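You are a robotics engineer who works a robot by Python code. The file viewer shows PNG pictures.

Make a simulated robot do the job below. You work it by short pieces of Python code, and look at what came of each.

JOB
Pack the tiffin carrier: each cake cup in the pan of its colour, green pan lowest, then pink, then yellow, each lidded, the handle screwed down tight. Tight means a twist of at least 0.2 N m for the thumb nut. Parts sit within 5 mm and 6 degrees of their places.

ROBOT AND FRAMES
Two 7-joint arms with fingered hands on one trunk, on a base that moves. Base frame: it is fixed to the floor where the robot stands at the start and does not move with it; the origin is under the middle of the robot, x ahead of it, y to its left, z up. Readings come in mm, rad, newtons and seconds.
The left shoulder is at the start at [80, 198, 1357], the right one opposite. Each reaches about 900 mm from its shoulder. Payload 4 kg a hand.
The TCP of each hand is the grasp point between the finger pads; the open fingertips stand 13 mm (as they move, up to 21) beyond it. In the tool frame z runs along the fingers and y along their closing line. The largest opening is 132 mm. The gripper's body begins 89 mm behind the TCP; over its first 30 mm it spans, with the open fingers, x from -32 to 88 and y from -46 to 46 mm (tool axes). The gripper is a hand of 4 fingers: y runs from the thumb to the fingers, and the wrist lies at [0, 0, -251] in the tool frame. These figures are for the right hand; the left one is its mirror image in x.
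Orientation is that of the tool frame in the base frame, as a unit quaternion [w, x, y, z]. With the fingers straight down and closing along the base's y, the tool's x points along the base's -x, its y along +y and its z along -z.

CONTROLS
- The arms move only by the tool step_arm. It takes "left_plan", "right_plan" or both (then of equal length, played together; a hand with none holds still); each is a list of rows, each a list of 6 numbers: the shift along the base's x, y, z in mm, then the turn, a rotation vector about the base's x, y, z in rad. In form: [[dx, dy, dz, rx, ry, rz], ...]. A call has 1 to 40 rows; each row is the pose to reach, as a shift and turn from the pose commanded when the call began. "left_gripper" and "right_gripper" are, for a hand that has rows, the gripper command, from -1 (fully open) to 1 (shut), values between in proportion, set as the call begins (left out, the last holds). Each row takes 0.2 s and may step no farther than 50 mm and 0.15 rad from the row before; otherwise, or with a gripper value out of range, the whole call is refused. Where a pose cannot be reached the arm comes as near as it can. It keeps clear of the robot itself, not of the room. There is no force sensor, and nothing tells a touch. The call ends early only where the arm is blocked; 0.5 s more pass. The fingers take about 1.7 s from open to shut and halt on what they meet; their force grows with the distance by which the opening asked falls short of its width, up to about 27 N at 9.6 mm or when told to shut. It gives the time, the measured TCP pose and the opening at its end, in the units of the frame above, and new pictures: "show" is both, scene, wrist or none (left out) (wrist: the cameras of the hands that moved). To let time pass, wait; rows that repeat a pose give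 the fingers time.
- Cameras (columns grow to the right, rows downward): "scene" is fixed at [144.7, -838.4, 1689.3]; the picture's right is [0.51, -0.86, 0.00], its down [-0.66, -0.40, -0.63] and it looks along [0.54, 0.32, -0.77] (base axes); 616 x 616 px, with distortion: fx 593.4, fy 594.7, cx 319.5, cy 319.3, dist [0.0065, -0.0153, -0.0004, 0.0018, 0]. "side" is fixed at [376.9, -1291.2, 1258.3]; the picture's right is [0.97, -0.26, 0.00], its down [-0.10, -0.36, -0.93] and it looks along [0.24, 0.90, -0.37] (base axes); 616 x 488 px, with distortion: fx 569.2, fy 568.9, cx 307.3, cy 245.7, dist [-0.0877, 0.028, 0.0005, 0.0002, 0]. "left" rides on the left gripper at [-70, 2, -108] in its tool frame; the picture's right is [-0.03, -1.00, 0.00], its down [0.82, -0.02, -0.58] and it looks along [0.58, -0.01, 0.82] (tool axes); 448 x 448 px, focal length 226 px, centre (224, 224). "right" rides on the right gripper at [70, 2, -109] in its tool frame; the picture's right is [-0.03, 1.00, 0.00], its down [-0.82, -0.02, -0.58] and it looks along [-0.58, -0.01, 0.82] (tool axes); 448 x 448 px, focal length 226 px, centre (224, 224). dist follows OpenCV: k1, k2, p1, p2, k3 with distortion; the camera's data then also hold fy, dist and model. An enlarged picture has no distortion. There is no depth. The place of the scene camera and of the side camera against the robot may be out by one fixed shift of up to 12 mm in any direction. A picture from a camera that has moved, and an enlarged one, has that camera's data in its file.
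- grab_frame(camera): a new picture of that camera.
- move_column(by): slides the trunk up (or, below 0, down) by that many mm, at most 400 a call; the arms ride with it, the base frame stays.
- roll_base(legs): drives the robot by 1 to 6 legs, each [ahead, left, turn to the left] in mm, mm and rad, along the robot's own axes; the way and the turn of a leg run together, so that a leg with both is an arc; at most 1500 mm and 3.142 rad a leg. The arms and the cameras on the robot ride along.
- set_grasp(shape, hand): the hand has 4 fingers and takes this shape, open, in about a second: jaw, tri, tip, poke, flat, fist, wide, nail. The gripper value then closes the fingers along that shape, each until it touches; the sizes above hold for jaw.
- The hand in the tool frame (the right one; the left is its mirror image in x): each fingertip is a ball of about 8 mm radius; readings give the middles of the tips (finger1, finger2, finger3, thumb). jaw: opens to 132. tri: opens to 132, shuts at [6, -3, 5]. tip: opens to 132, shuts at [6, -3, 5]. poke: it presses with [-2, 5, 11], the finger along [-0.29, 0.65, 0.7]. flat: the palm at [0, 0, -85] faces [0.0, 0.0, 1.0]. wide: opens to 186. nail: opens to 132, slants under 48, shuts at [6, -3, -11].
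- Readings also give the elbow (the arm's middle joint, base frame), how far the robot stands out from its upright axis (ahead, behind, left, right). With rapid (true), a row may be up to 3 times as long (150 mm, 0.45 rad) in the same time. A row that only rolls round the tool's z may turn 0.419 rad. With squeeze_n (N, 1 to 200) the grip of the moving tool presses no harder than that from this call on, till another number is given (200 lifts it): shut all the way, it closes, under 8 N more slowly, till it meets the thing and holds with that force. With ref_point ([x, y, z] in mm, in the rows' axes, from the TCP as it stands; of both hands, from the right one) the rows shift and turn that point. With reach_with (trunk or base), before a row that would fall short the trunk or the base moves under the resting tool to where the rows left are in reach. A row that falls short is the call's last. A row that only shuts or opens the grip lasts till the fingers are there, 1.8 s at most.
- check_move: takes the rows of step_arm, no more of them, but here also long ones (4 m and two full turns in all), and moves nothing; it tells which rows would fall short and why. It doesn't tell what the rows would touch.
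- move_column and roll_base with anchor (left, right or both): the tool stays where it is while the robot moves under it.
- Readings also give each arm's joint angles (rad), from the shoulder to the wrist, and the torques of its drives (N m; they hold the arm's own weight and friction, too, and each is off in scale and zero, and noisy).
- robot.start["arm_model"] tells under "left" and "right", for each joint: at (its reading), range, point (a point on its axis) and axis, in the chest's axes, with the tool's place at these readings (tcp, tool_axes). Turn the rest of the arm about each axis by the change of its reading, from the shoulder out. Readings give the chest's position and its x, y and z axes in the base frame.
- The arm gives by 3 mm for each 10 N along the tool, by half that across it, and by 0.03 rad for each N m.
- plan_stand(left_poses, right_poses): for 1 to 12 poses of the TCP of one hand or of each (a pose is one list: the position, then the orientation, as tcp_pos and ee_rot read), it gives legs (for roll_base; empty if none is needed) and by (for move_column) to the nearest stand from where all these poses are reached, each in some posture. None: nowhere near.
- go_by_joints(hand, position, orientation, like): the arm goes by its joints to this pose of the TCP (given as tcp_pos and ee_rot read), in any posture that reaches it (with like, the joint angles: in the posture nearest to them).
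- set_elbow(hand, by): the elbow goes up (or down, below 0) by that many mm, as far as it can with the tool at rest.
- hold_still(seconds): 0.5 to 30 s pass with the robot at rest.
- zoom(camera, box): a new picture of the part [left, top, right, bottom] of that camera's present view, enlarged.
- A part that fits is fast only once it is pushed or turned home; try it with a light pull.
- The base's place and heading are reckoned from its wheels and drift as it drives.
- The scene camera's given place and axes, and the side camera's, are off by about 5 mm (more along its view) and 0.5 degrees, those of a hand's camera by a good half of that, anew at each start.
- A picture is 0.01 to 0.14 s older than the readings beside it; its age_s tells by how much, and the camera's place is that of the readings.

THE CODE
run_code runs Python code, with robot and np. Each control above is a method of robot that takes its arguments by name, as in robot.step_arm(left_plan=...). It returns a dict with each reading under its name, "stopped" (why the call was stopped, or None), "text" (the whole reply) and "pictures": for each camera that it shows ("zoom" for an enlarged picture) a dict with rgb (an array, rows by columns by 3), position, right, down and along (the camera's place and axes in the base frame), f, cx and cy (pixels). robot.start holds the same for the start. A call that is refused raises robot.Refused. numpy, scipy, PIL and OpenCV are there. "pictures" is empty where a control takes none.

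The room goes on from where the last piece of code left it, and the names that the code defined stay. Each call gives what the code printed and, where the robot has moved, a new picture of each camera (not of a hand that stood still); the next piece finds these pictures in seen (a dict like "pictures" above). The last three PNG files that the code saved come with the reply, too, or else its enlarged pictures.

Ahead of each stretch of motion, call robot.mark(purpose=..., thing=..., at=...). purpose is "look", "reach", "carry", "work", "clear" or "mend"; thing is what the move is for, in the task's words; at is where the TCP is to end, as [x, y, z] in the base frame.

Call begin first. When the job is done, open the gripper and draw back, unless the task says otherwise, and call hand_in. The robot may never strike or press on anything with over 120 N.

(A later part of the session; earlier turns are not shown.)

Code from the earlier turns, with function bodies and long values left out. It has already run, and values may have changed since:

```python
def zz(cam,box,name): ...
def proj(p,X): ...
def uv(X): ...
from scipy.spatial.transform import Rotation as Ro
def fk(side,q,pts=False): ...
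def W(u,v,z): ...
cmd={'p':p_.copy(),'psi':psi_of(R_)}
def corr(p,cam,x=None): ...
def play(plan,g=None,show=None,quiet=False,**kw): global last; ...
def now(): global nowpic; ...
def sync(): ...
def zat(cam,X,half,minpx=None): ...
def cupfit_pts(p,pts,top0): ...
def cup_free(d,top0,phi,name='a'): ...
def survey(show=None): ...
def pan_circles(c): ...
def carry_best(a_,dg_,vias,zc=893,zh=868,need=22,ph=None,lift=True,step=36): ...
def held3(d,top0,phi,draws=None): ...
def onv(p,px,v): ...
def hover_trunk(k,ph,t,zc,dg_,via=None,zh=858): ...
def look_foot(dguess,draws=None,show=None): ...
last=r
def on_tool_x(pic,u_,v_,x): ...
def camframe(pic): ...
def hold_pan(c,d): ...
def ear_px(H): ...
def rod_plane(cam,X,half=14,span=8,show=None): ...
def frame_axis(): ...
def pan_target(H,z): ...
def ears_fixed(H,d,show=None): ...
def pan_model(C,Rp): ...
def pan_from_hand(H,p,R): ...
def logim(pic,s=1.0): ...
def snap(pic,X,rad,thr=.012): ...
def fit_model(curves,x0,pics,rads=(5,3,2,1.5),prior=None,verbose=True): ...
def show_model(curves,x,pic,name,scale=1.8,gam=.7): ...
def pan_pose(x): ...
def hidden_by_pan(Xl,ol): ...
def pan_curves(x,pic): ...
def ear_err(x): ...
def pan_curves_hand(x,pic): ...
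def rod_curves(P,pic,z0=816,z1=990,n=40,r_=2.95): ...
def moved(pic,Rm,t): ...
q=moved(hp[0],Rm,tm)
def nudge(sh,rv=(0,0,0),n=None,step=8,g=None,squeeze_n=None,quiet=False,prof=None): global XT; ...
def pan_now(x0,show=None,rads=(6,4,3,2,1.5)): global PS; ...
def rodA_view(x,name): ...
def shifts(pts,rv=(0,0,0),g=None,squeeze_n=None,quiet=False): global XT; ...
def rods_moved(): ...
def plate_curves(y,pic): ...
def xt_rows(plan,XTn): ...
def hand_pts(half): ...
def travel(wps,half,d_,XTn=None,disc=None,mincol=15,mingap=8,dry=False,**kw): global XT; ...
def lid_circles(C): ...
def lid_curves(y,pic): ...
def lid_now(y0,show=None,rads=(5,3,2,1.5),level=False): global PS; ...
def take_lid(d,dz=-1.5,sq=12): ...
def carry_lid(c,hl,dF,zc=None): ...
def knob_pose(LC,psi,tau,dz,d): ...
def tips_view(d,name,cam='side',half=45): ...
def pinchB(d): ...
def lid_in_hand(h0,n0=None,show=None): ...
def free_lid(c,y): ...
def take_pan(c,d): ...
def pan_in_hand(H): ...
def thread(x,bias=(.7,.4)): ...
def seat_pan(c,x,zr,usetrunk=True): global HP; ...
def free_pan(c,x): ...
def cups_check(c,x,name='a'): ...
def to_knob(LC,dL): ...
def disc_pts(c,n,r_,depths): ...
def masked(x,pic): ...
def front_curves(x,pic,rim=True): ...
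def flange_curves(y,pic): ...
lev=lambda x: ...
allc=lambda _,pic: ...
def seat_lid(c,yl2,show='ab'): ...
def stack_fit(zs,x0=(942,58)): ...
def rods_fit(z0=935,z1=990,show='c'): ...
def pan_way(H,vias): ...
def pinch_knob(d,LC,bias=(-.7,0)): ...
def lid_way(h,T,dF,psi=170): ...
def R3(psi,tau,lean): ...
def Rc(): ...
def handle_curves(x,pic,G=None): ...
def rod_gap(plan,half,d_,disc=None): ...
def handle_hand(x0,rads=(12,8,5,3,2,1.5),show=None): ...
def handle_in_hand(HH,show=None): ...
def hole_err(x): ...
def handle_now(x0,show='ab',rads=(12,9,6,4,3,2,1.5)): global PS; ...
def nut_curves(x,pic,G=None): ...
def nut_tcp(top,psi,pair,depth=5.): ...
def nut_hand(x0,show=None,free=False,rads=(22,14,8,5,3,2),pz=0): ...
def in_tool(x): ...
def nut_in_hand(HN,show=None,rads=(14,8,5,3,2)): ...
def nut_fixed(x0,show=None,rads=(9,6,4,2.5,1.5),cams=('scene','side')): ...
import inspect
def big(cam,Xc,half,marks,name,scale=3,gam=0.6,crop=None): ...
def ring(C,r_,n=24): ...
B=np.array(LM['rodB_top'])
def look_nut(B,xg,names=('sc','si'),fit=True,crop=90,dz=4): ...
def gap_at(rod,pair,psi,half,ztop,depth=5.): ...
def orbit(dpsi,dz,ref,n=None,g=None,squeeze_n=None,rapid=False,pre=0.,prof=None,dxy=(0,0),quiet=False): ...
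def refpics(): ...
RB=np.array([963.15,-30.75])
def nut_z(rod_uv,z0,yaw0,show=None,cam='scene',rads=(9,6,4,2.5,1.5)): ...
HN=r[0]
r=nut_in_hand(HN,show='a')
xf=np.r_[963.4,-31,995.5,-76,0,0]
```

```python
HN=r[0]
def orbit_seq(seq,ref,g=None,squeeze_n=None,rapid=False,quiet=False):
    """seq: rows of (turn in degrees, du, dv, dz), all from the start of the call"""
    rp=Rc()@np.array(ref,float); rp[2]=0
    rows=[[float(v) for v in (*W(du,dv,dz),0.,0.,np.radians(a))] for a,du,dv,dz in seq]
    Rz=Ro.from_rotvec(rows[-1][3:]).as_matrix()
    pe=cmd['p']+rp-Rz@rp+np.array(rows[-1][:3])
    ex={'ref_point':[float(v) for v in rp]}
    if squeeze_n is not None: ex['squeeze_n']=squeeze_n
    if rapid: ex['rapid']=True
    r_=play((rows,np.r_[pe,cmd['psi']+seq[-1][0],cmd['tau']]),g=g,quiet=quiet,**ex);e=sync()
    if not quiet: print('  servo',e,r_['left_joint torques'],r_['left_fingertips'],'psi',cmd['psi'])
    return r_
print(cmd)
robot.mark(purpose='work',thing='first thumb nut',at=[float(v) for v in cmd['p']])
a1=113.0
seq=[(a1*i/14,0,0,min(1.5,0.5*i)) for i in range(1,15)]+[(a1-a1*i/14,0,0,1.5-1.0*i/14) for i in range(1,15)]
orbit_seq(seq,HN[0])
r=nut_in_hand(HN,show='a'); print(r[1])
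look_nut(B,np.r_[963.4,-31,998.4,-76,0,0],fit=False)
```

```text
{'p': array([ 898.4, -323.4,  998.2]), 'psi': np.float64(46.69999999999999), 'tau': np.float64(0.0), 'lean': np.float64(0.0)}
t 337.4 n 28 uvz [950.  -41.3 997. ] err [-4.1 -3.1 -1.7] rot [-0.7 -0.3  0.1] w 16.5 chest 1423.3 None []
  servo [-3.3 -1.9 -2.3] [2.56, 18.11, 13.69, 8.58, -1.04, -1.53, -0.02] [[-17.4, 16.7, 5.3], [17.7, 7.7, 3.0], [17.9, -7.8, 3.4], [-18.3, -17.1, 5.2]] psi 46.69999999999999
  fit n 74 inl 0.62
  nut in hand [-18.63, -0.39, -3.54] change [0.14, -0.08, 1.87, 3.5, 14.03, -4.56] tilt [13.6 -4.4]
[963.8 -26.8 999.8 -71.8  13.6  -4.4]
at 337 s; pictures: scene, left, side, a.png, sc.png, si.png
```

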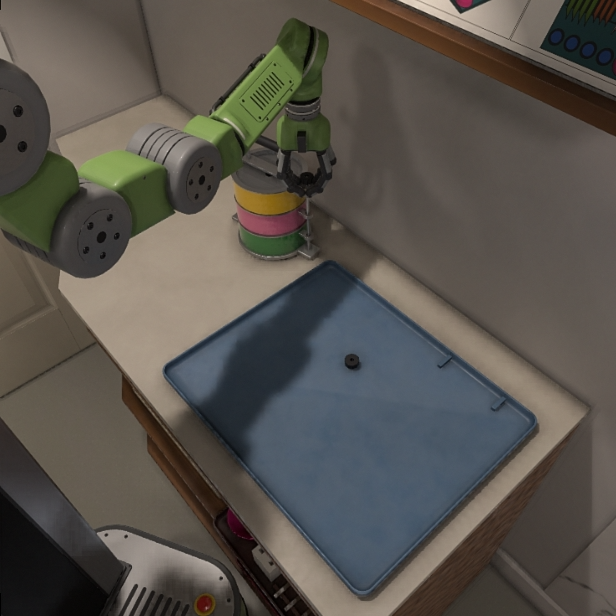

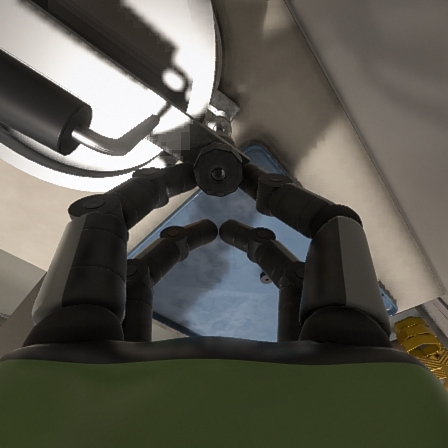

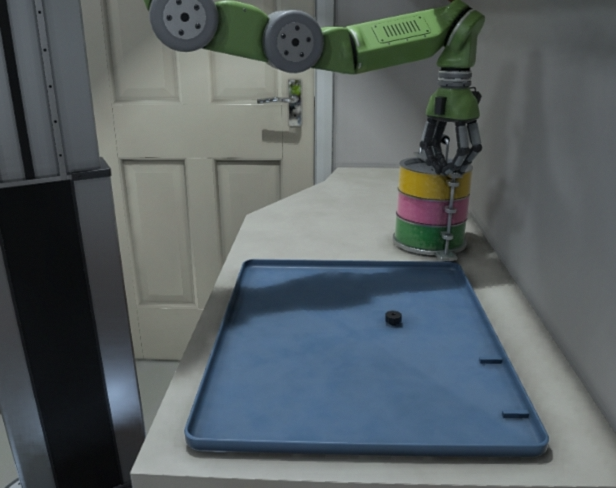

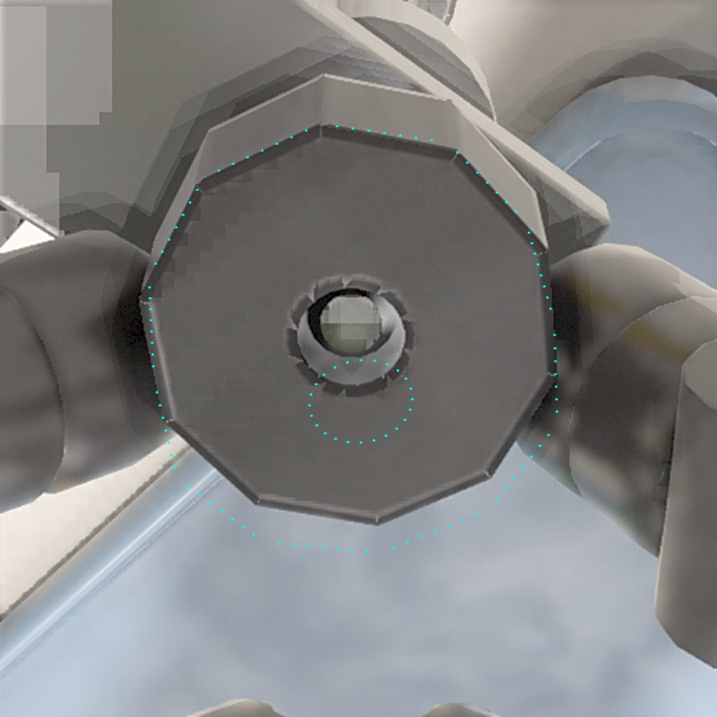

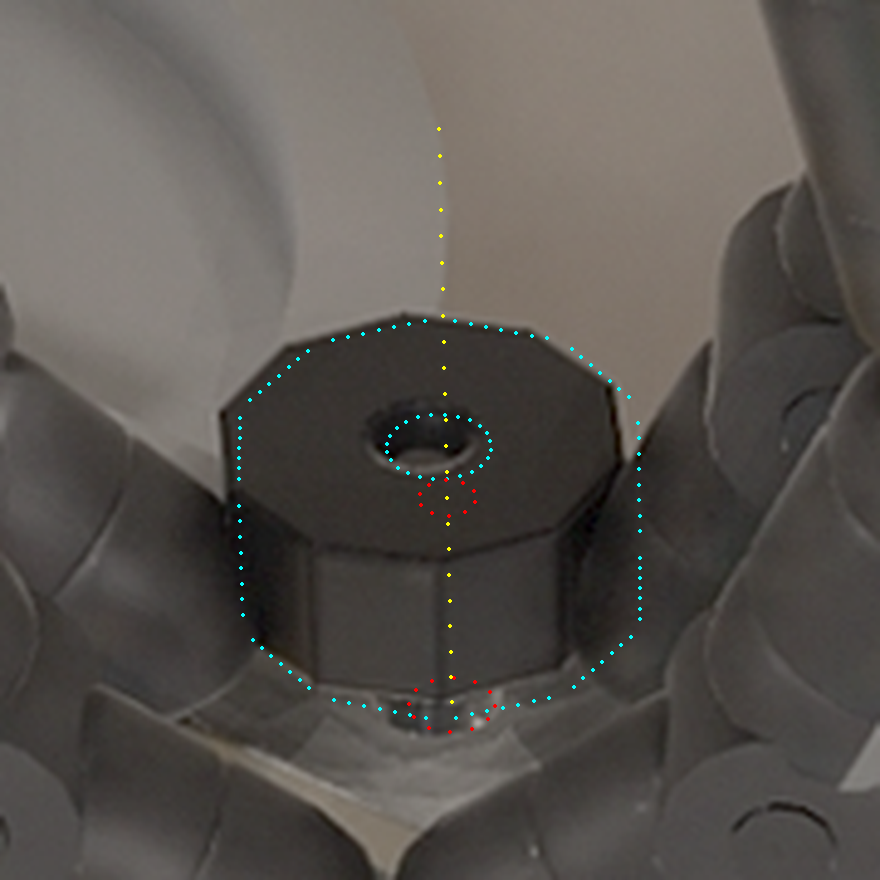

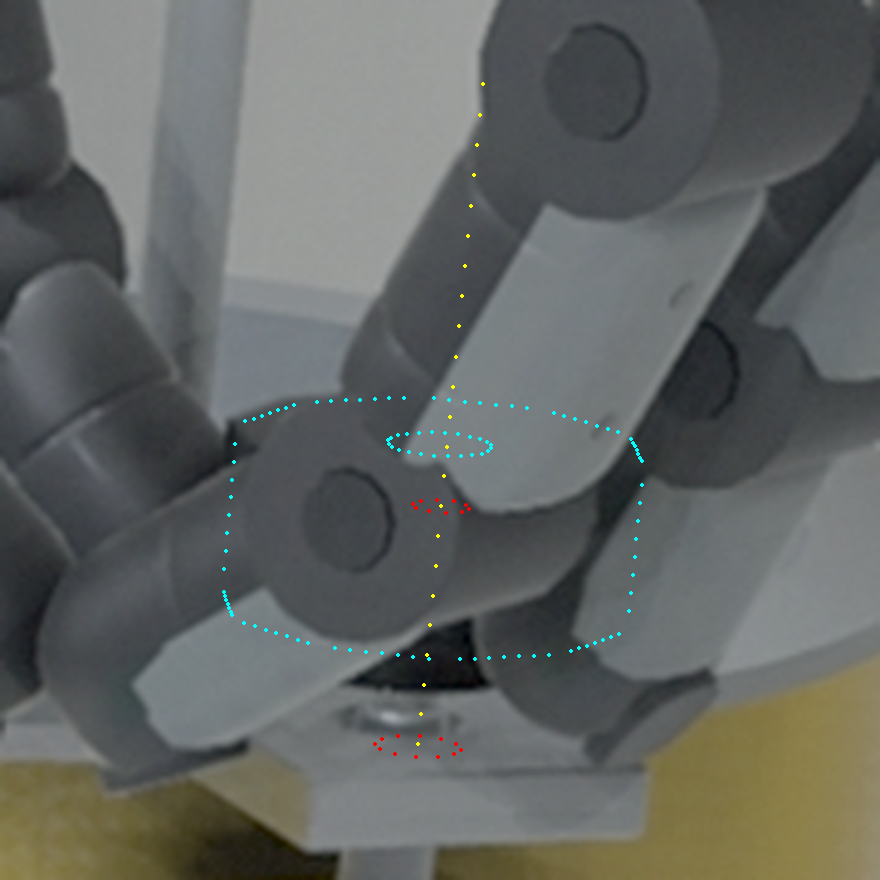

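```python
AM=robot.start['arm_model']['left']
print(AM.keys() if isinstance(AM,dict) else AM)
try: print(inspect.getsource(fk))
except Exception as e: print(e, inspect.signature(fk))
q=np.array(last['left_joint angles']); print(q, fk(q))
```

```text
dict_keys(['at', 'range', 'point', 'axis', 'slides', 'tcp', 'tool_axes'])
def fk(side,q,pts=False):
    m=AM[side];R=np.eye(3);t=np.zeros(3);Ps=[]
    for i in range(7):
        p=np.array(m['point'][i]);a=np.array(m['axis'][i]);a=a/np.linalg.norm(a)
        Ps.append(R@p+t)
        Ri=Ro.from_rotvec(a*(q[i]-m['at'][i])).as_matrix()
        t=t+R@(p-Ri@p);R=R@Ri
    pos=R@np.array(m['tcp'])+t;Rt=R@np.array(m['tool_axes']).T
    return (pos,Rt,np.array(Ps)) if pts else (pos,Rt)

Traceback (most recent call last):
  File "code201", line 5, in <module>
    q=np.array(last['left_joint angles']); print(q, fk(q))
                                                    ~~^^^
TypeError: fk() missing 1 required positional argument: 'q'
at 337 s; pictures: none, as the robot has not moved
```

```python
AM=robot.start['arm_model']
def jac(q,ref=(0,0,0)):
    Cx=np.array(last['chest axes']).T;p0,R0=fk('left',q);J=np.zeros((6,7))
    for i in range(7):
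        dq=np.array(q,float);dq[i]+=1e-4;p1,R1=fk('left',dq)
        J[:3,i]=uv(Cx@((p1+R1@np.array(ref))-(p0+R0@np.array(ref))))/1e-4/1000;J[3:,i]=uv(Cx@Ro.from_matrix(R1@R0.T).as_rotvec())/1e-4
    return J
q=np.array(last['left_joint angles']);J=jac(q,(-18.4,0,5))
print(q);print(np.array2string(J,precision=3,suppress_small=True))
free=np.array([0.55,16.05,11.77,6.9,0.03,0.06,0.06])
for name,t in (('now',last['left_joint torques']),('pressed',[1.58,13.07,9.9,5.82,-0.44,0.04,0.07])):
    dt=np.array(t)-free;F,res,_,_=np.linalg.lstsq(J[:3].T,dt,rcond=None);print(name,dt.round(2),'F on the nut',F.round(1),(dt-J[:3].T@F).round(2))
print(last['text'][:1500])
```

```text
[ 1.4  0.3  0.8  0.6  2.4  2.2 -1.8]
[[-0.179  0.409  0.259  0.223  0.082 -0.109 -0.013]
 [ 0.517  0.137  0.087  0.075 -0.242 -0.191  0.013]
 [ 0.     0.547  0.49   0.323 -0.005 -0.013 -0.   ]
 [ 0.     0.319  0.319  0.319 -0.931 -0.771 -0.005]
 [ 0.    -0.948 -0.948 -0.948 -0.313  0.406  0.015]
 [ 1.    -0.    -0.    -0.    -0.186  0.491  1.   ]]
now [ 2.   2.1  1.9  1.7 -1.1 -1.6 -0.1] F on the nut [3.4 5.2 0.7] [-0.1 -0.4  0.2  0.3 -0.1 -0.2 -0.1]
pressed [ 1.  -3.  -1.9 -1.1 -0.5 -0.   0. ] F on the nut [-2.9  1.1 -2.8] [-0.  -0.4  0.2  0.4  0.  -0.2 -0. ]
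time_s: 337.4
left_tcp_pos: [893.6, -325.1, 997.0]
left_ee_rot: [-0.001, -0.253, 0.967, -0.007]
left_gripper_width: 16.5
left_shape: wide
left_fingertips: [[-17.4, 16.7, 5.3], [17.7, 7.7, 3.0], [17.9, -7.8, 3.4], [-18.3, -17.1, 5.2]]
left_joint angles: [1.365, 0.344, 0.791, 0.623, 2.386, 2.192, -1.847]
left_joint torques: [2.56, 18.11, 13.69, 8.58, -1.04, -1.53, -0.02]
left_elbow: [585.9, -325.7, 1225.9]
right_tcp_pos: [-216.9, -677.3, 966.9]
right_ee_rot: [0.0, 0.624, 0.782, 0.0]
right_gripper_width: 131.9
right_shape: jaw
right_fingertips: [[19.0, 74.2, 4.6], [-18.4, 74.3, 4.7], [-17.9, -73.9, 5.0], [18.1, -74.5, 4.8]]
right_joint angles: [0.871, -0.394, 0.764, 1.628, 2.023, 2.663, -0.419]
right_joint torques: [-0.14, 5.39, 13.98, 7.89, 0.0, -0.01, 0.03]
right_elbow: [-41.9, -444.6, 1124.4]
left joints allow a turn about the tool's z of: [1.222, -5.061]
trunk travel left (down, up): [-833.0, 7.0]
robot x, y, heading: [151.0, -295.8, -1.348]
stands out: [347.0, 275.0, 809.0, 527.0]
chest position: [152.1, -296.7, 1423.3]
chest axes: [[0.2228, -0.9749, -0.0012], [0.9749, 0.2228, 0.0006], [-0.0003, -0.0013, 1.0]]
at 337 s; pictures: none, as the robot has not moved
```

```python
zz('side',[380,140,500,275],'a'); zz('scene',[215,140,345,275],'b')
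```

```text
at 337 s; pictures: a.png, b.png
```

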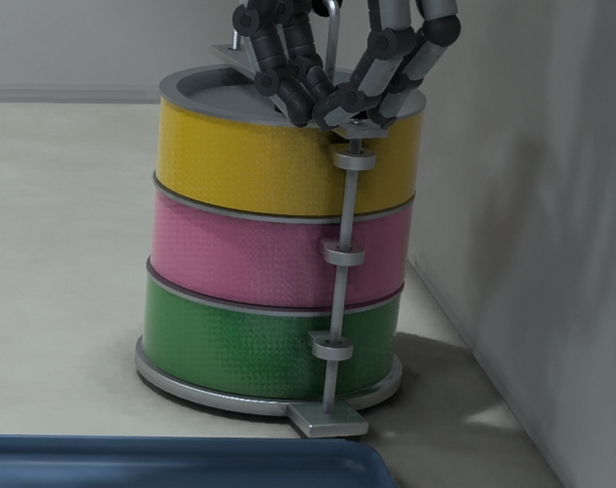

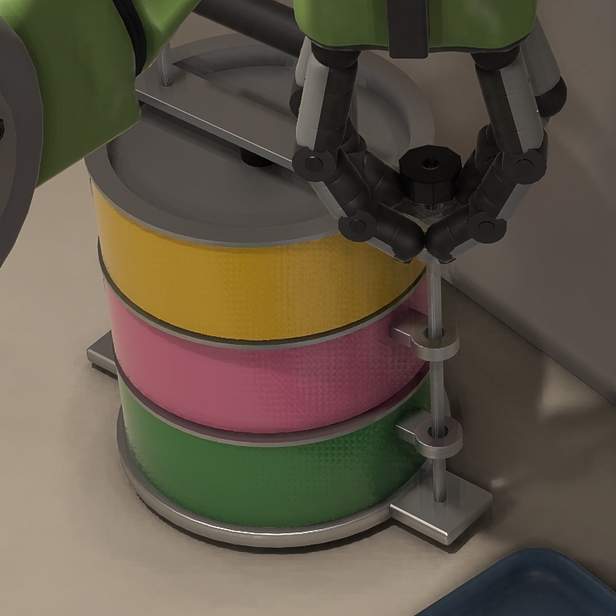

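```python
robot.mark(purpose='work',thing='first thumb nut',at=[float(v) for v in cmd['p']+[0,0,2]])
shifts([(0,0,0),(0,0,0),(0,0,1),(0,0,2)],g=1-36/93)
print(last['left_fingertips'])
x=nut_hand([965.5,-25.5,999,-72,0,0],show='a',free=True);print(x,in_tool(x)[0])
look_nut(B,np.r_[963.4,-31,997.8,-72,0,0],fit=False)
```

```text
t 339.4 n 4 uvz [ 953.4  -39.6 1000.3] err [2.6 0.5 1.9] rot [-0.5 -0.5 -0. ] w 36.4 chest 1422.4 None []
  servo [ 2.3  2.1 -0. ] [0.57, 15.39, 11.81, 6.95, -0.09, 0.19, 0.04]
[[-17.8, 25.6, 5.5], [17.7, 26.0, 4.9], [17.9, -24.7, 5.0], [-17.9, -26.7, 5.4]]
  fit n 113 inl 0.9
[964.5 -24.8 998.7 -74.8  -0.3  -0. ] [-17.5   0.7  -0.3]
at 339 s; pictures: scene, left, side, a.png, sc.png, si.png
```

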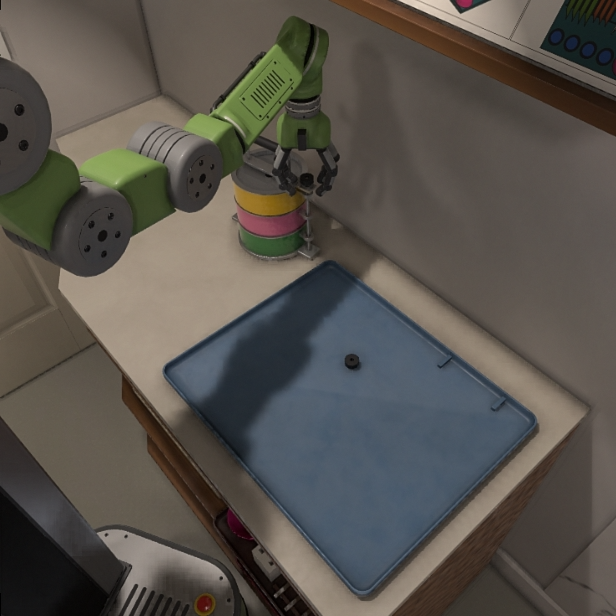

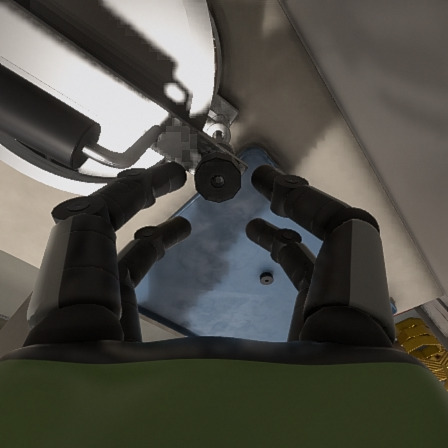

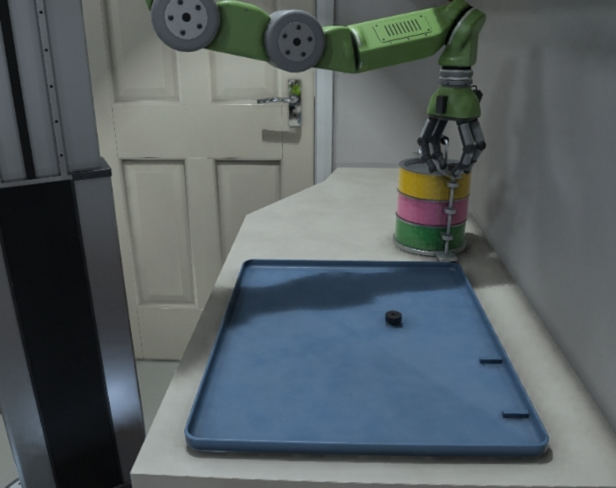

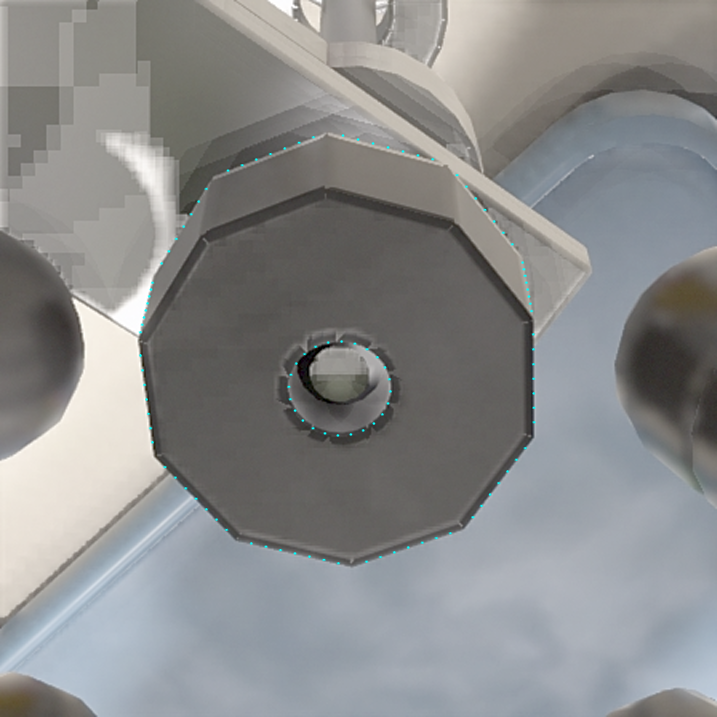

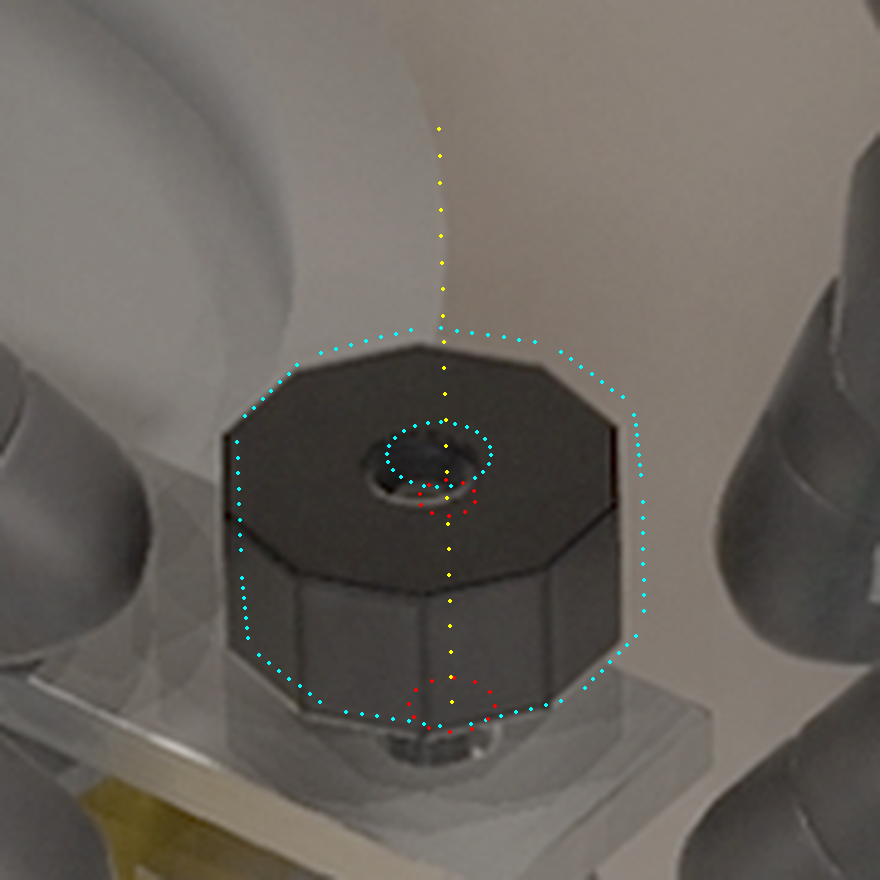

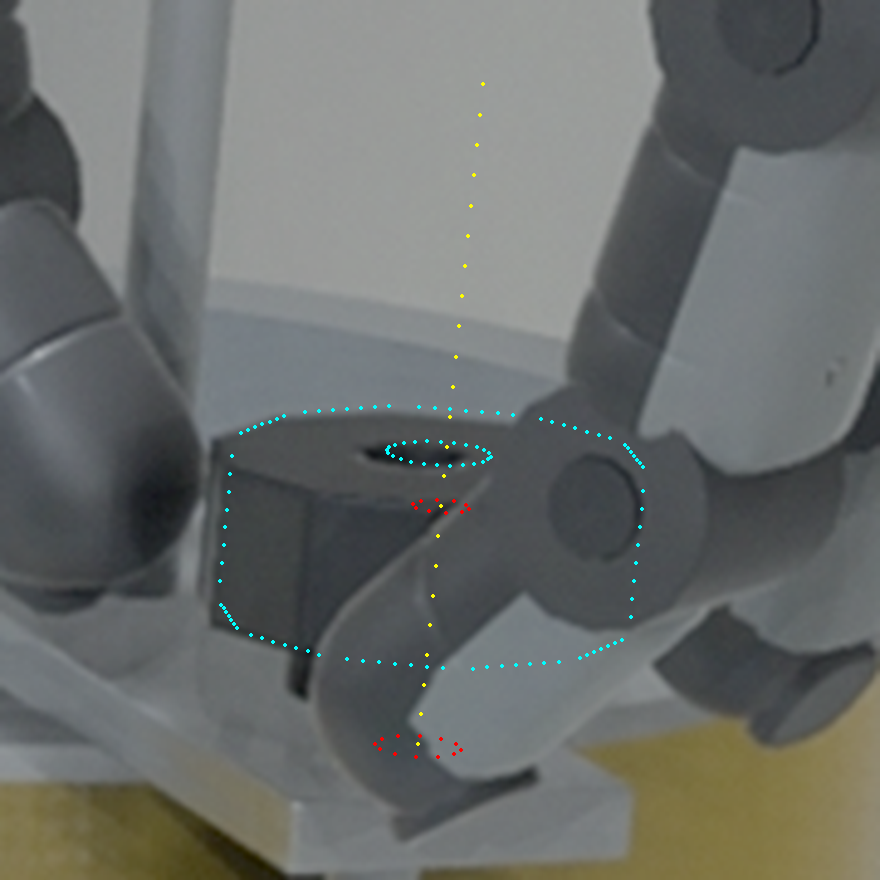

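```python
def ease(n):
    v=np.minimum(np.minimum(np.arange(1,n+1),np.arange(n,0,-1))*0.5,1.0);return np.cumsum(v)/v.sum()
def back(H,dpsi,want,g=None,n=8):
    """open-handed swing round the nut (at H in the tool), ending with the nut at want"""
    Re=R3(cmd['psi']+dpsi,0,0);sh=uv(Re@(np.array(H)-np.array(want)))
    seq=([(0,0,0,0)] if g is not None else [])+[(dpsi*f,*(sh*f)) for f in ease(n)]
    return orbit_seq(seq,H,g=g,rapid=True)
def nut_see(H0,yaw_t,show=None,rads=(22,14,8,5,3,2)):
    """fit the nut from a guess in the tool frame; yaw_t: flat normal minus psi"""
    p,R=now();C=p+R@np.array(H0,float)
    x=nut_hand(np.r_[uv(C),cmd['psi']+yaw_t,0,0],show,rads=rads);H=in_tool(x)[0]
    p,R=now();ps=np.degrees(np.arctan2(*uv(-R[:,0])[[1,0]]))
    off=(x[3]+90-ps+18)%36-18
    print('  nut',x[:4].round(1),'in tool',H.round(2),'flats off',round(off,1),'psi',round(ps,1));return H,off,x
S0={c:corr(zat(c,B+[0,0,-4],32),c) for c in ('scene','side')}
H=in_tool(x)[0]
robot.mark(purpose='work',thing='first thumb nut',at=[float(v) for v in nut_tcp(W(*x[:3]),159.2,'A')])
back(H,112.5,(-18.3,0.3,-0.2))
H,off,x=nut_see((-18.3,0.3,-0.2),-90,'a')
look_nut(B,np.r_[961.3,-31.4,998.0,-75,0,0],fit=False)
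```

```text
t 341.6 n 8 uvz [982.  -33.  999.4] err [ 0.2 -2.   0.9] rot [ 0.6 -0.2 -0.1] w 36.4 chest 1422.4 None []
  servo [-2.4 -0.3  0.3] [0.68, 17.29, 11.81, 6.89, -0.17, 0.15, 0.07] [[-17.8, 25.6, 5.5], [17.7, 26.0, 4.9], [17.9, -24.7, 5.0], [-17.9, -26.7, 5.4]] psi 159.2
  fit n 113 inl 0.76
  nut [963.3 -24.6 999.6  69. ] in tool [-17.4  -0.6  -0.8] flats off -0.2 psi 159.1
at 342 s; pictures: scene, left, side, a.png, sc.png, si.png
```

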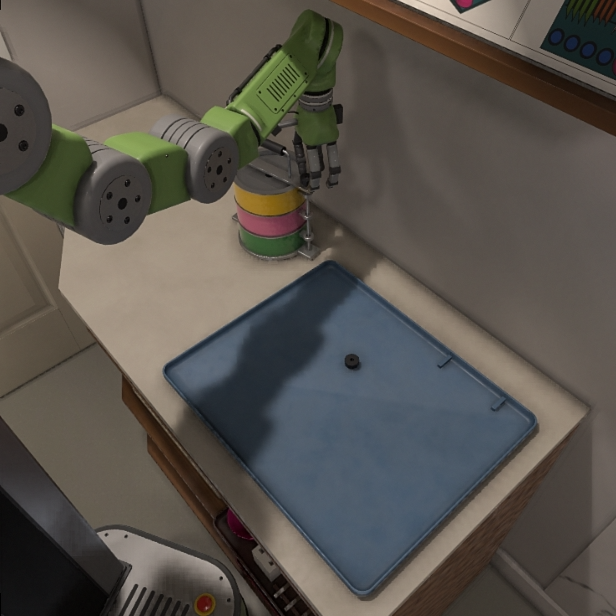

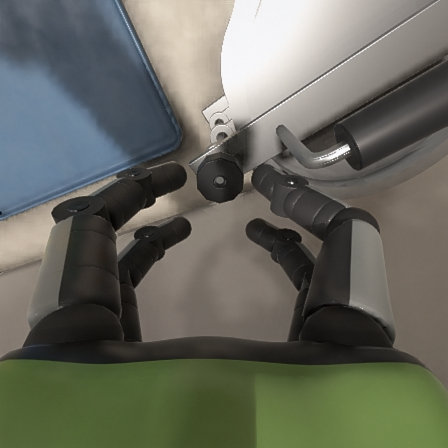

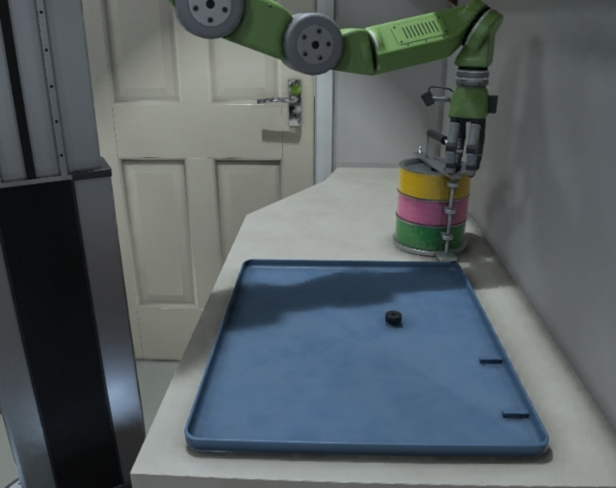

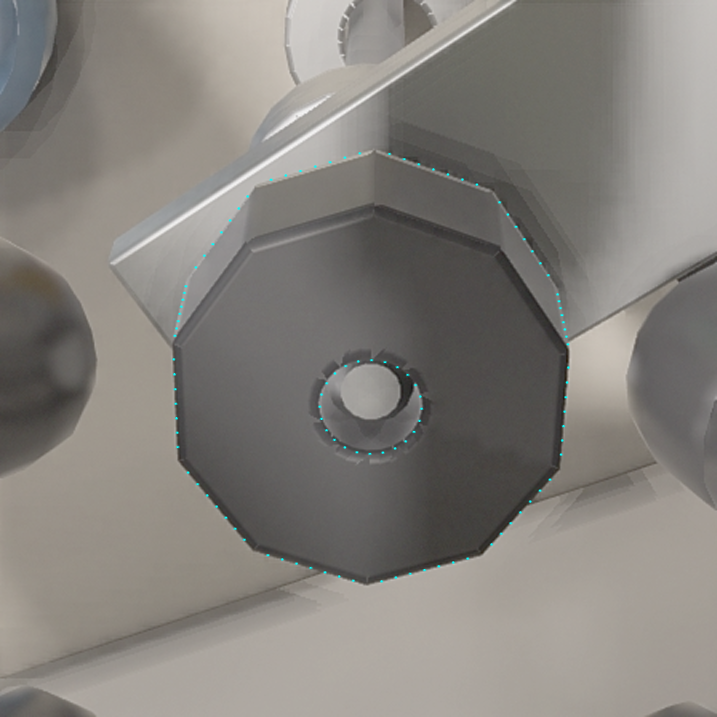

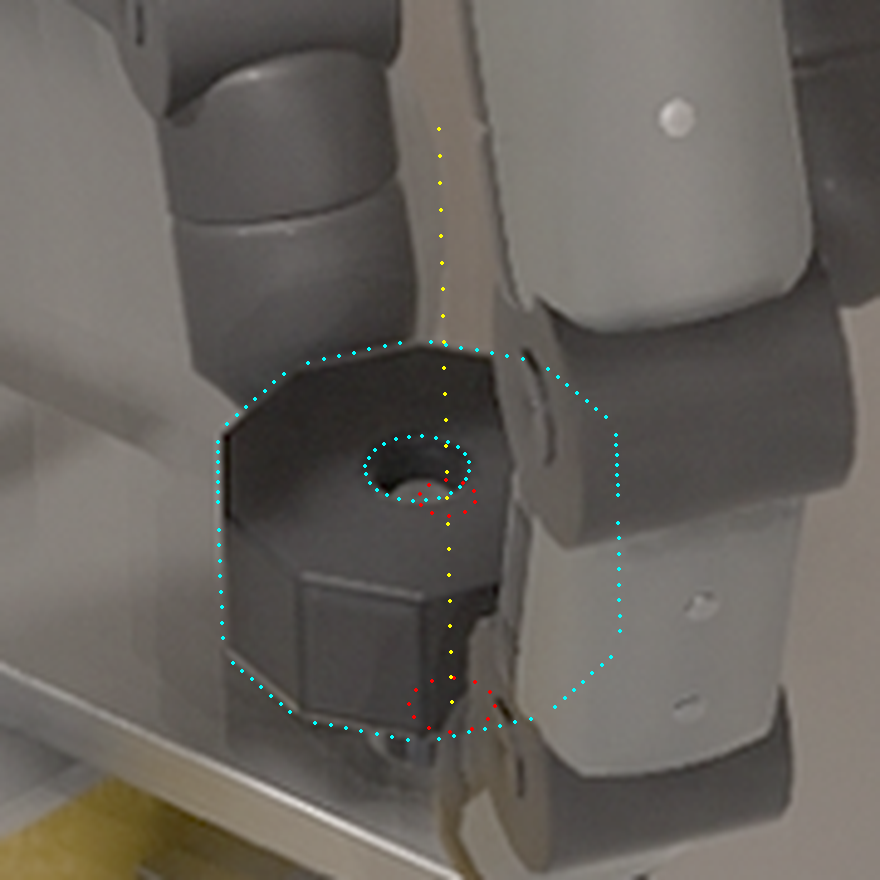

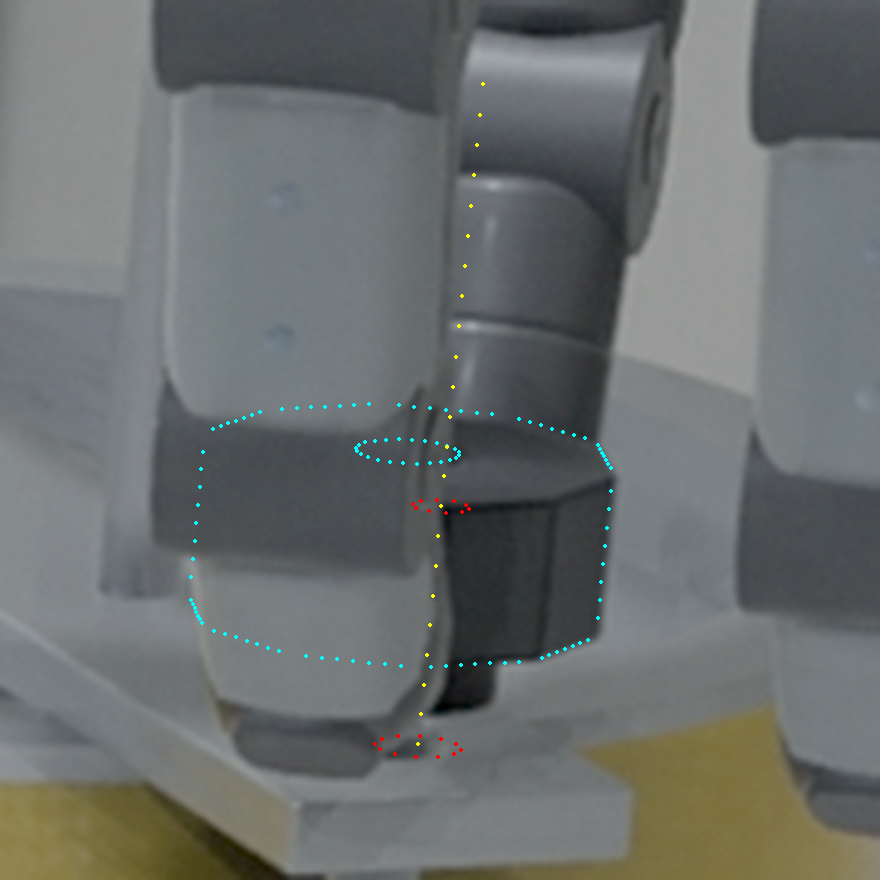

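```python
def work(H,dpsi=-108,dz=-0.4,w=18,n=9,squeeze_n=22,rapid=True,sh=(0,0)):
    seq=[(0,0,0,0)]+[(dpsi*f,sh[0]*f,sh[1]*f,dz*f) for f in ease(n)]
    return orbit_seq(seq,H,g=1-w/93,rapid=rapid,squeeze_n=squeeze_n)
FREE={159:np.array([0.68,17.29,11.81,6.89,-0.17,0.15,0.07]),50:np.array([0.57,15.6,11.8,6.9,-0.03,0.12,0.05])}
def load(free,ref=(-18.4,0,5)):
    J=jac(np.array(last['left_joint angles']),ref);dt=np.array(last['left_joint torques'])-free
    wt=np.array([1,1,1,1,3,3,0.]);F=np.linalg.lstsq(J[:3].T*wt[:,None],dt*wt,rcond=None)[0]
    print('  F',F.round(1),'twist',round(float(dt[6]-(J[:3].T@F)[6]),3));return F
work(H,dz=-0.5)
H1,off,x=nut_see(H,-90,'a');load(FREE[50])
look_nut(B,np.r_[961.3,-31.4,998.0,-75,0,0],fit=False)
```

```text
t 344.7 n 10 uvz [953.5 -39.2 998.9] err [ 1.5 -1.4  0.6] rot [-0.6 -0.3  0. ] w 18.5 chest 1422.4 None []
  servo [ 2.3 -1.2  0.3] [1.41, 16.99, 11.96, 7.3, -0.46, -0.23, 0.09] [[-17.5, 18.6, 5.2], [18.1, 8.0, 2.2], [16.9, -9.8, 2.3], [-18.1, -17.9, 4.3]] psi 51.19999999999999
  fit n 113 inl 0.75
  nut [964.8 -25.8 999.3 -37.8] in tool [-16.9   0.1  -0.8] flats off 1.1 psi 51.1
  F [0.4 1.8 0.9] twist 0.025
at 345 s; pictures: scene, left, side, a.png, sc.png, si.png
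```

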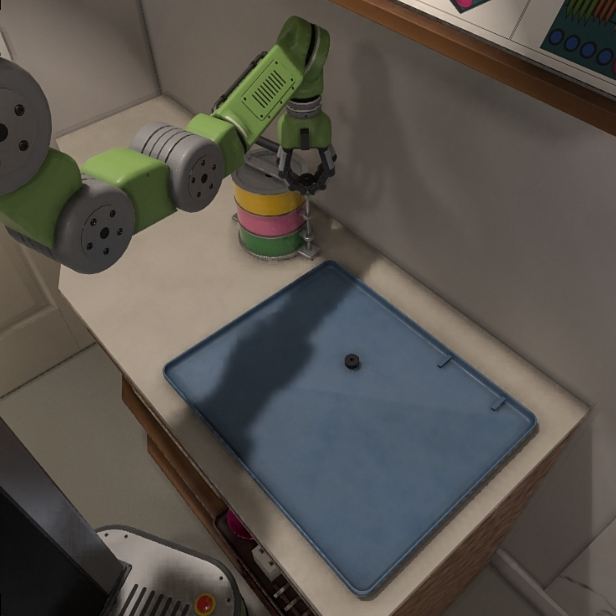

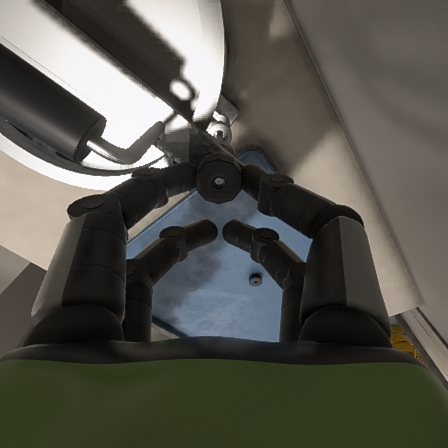

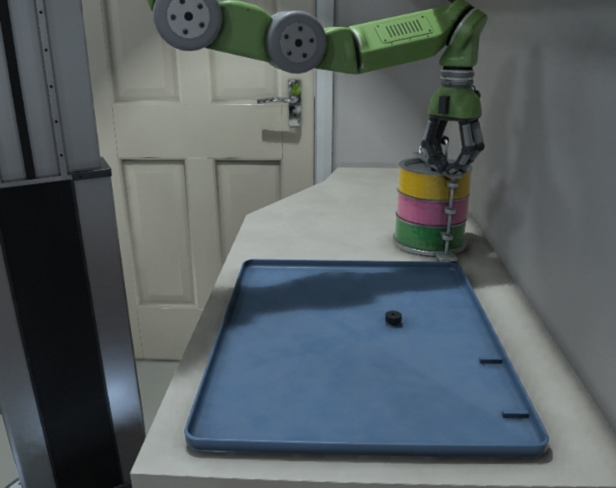

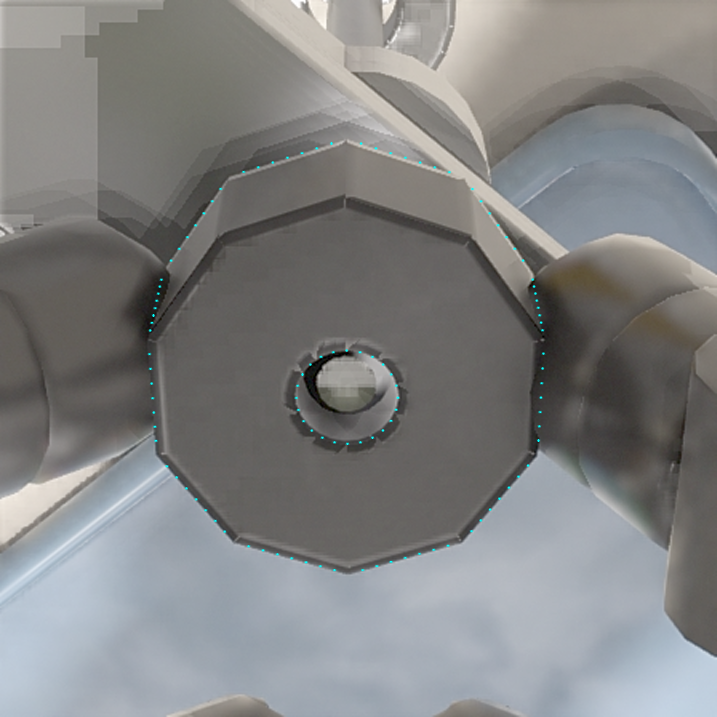

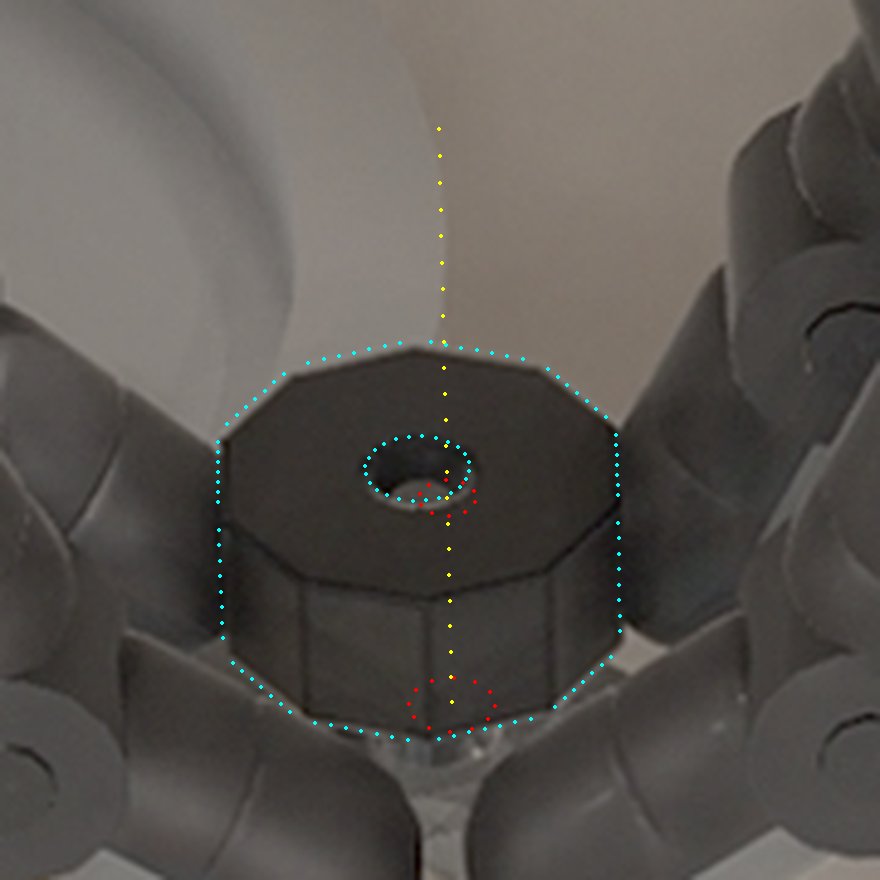

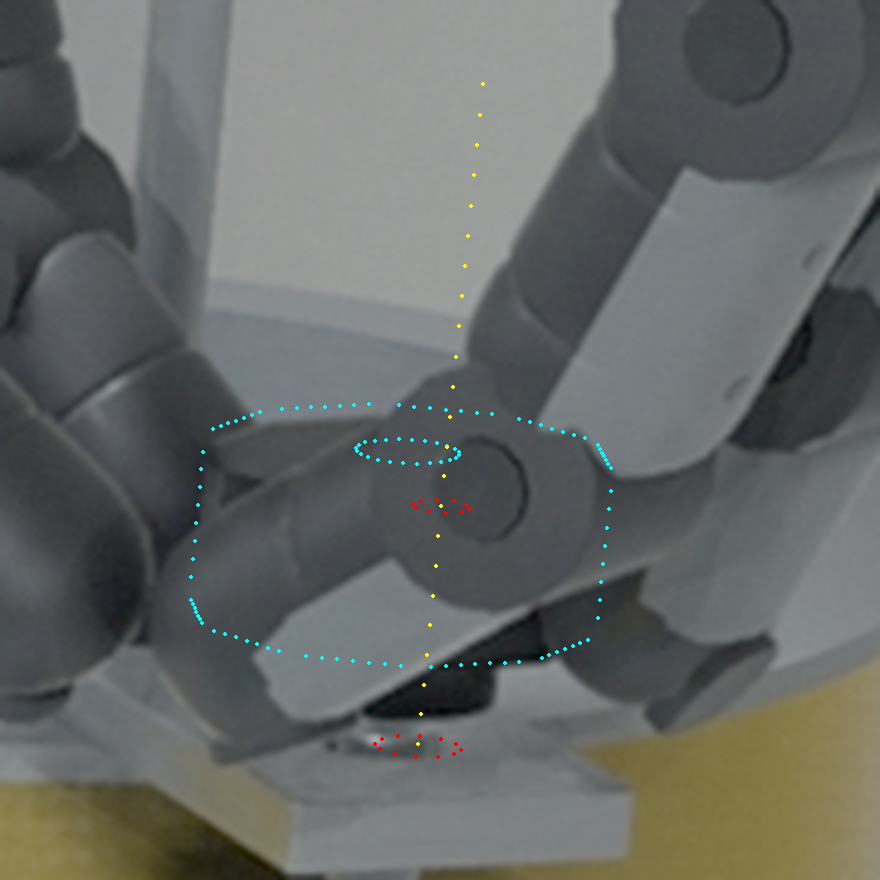

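```python
ST={'H':H.copy(),'off':0.0,'sh':np.array([0.,0.]),'n':2}
def collar_y(pic,C):
    """row of the collar's lower edge in the side view, as a height at the rod's axis"""
    import cv2
    g=cv2.GaussianBlur(pic['rgb'].astype(np.float32).mean(2),(0,0),.7);cam=pic['position'];d=cam-C;d[2]=0;d/=np.linalg.norm(d);s=np.cross([0,0,1],d);out=[]
    zs=np.arange(976,986,.05)
    for a in np.radians([0,10,20,30,40]):
        P=C*[1,1,0]+6.5*(d*np.cos(a)+s*np.sin(a))+np.c_[0*zs,0*zs,zs];q=proj(pic,P)
        v=cv2.remap(g,q[:,0].astype(np.float32)[None],q[:,1].astype(np.float32)[None],cv2.INTER_LINEAR)[0]
        gr=-(v[6:]-v[:-6]);i=int(np.argmax(gr));out.append(zs[i+3])
    return np.round(out,2)
def cycle(want,psi0,free1,Cn,dz=-0.35,verbose=True,w=18,yaw_t=-90):
    H=ST['H'];e=H-np.array(want);e[2]=np.clip(e[2],-1,1)
    dpsi=psi0-cmd['psi'];Re=R3(psi0,0,0);sh=uv(Re@(0.8*e))-np.r_[ST['sh'],0]
    seq=[(0,0,0,0)]+[(dpsi*f,*(sh*f)) for f in ease(8)]
    orbit_seq(seq,H,g=1-35/93,rapid=True,quiet=True)
    H,off,x=nut_see(want,yaw_t);ST.update(H=H,off=off);free0=np.array(last['left_joint torques'])
    if np.hypot(*(H-want)[:2])>1.8 or abs(off)>6: print('  off centre; stopping');return False
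    seq=[(0,0,0,0)]+[(-108*f,ST['sh'][0]*f,ST['sh'][1]*f,dz*f) for f in ease(9)]
    r_=orbit_seq(seq,H,g=1-w/93,rapid=True,squeeze_n=22,quiet=True)
    H1,off1,x=nut_see(H,yaw_t,'a');F=load(free1,(want[0],0,5));ST['n']+=1;ST['F']=F;ST['off1']=off1;ST['H1']=H1
    print('stroke',ST['n'],'t',r_['time_s'],'stopped',r_['stopped'],'tq7',r_['left_joint torques'][6],'collar',collar_y(corr(zat('side',Cn,32),'side'),Cn))
    return np.hypot(*F[:2])<4 and np.hypot(*(H1-want)[:2])<2.2 and abs(off1-off)<4 and r_['stopped'] is None
Cn=W(961.3,-31.4,985)
print(collar_y(corr(zat('side',Cn,32),'side'),Cn))
ok=cycle(np.array([-18.1,0.2,-0.3]),159.6,FREE[50],Cn);print(ok)
```

```text
[981.5 981.5 981.5 981.5 981.6]
  fit n 112 inl 0.79
  nut [964.7 -24.5 998.9  70.1] in tool [-17.7   0.7  -1.2] flats off 0.6 psi 159.5
  fit n 112 inl 0.8
  nut [965.  -25.5 998.7 -30.2] in tool [-17.2   1.1  -0.9] flats off 8.1 psi 51.6
  F [3.  0.9 0.5] twist 0.012
stroke 3 t 350.8 stopped None tq7 0.03 collar [977.6 978.  978.6 978.9 981.8]
False
at 351 s; pictures: scene, side, a.png
```

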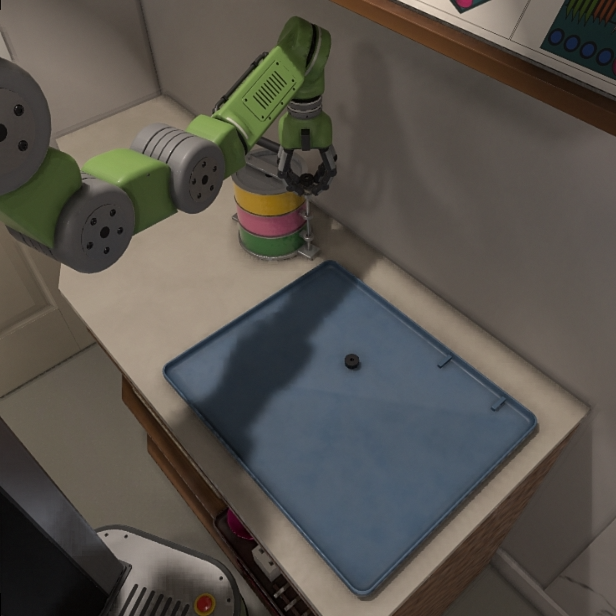

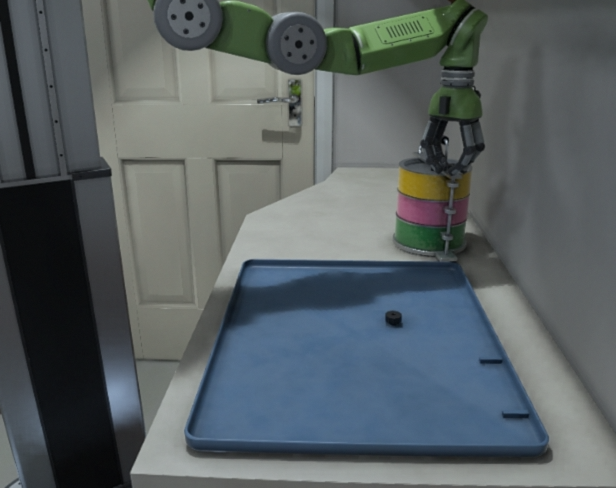

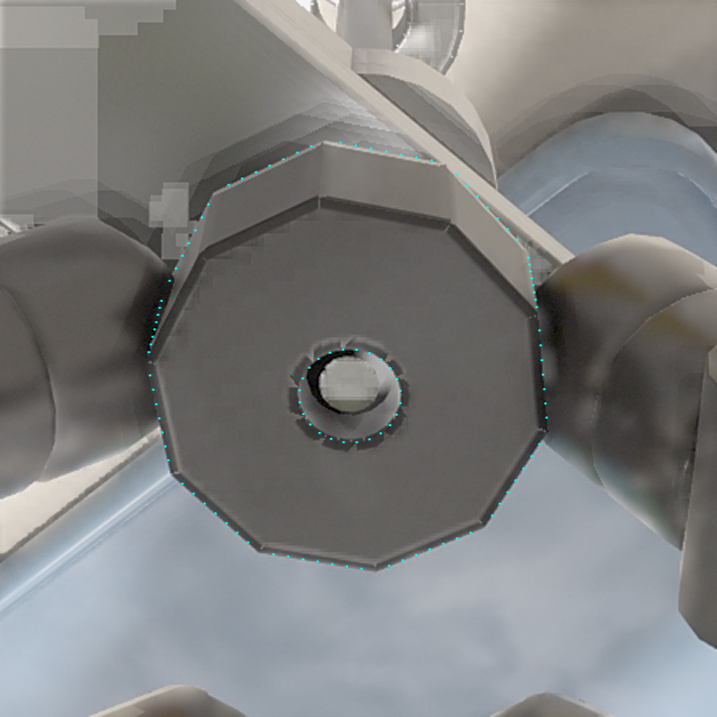

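```python
print(last['left_fingertips'],last['left_joint torques'])
look_nut(B,np.r_[961.3,-31.4,997.3,-30,0,0],fit=False)
```

```text
[[-18.0, 20.3, 5.6], [17.9, 15.1, 4.2], [17.9, -14.7, 3.8], [-18.0, -17.6, 5.4]] [0.65, 17.9, 12.34, 7.55, -0.01, -0.34, 0.03]
at 351 s; pictures: sc.png, si.png
```

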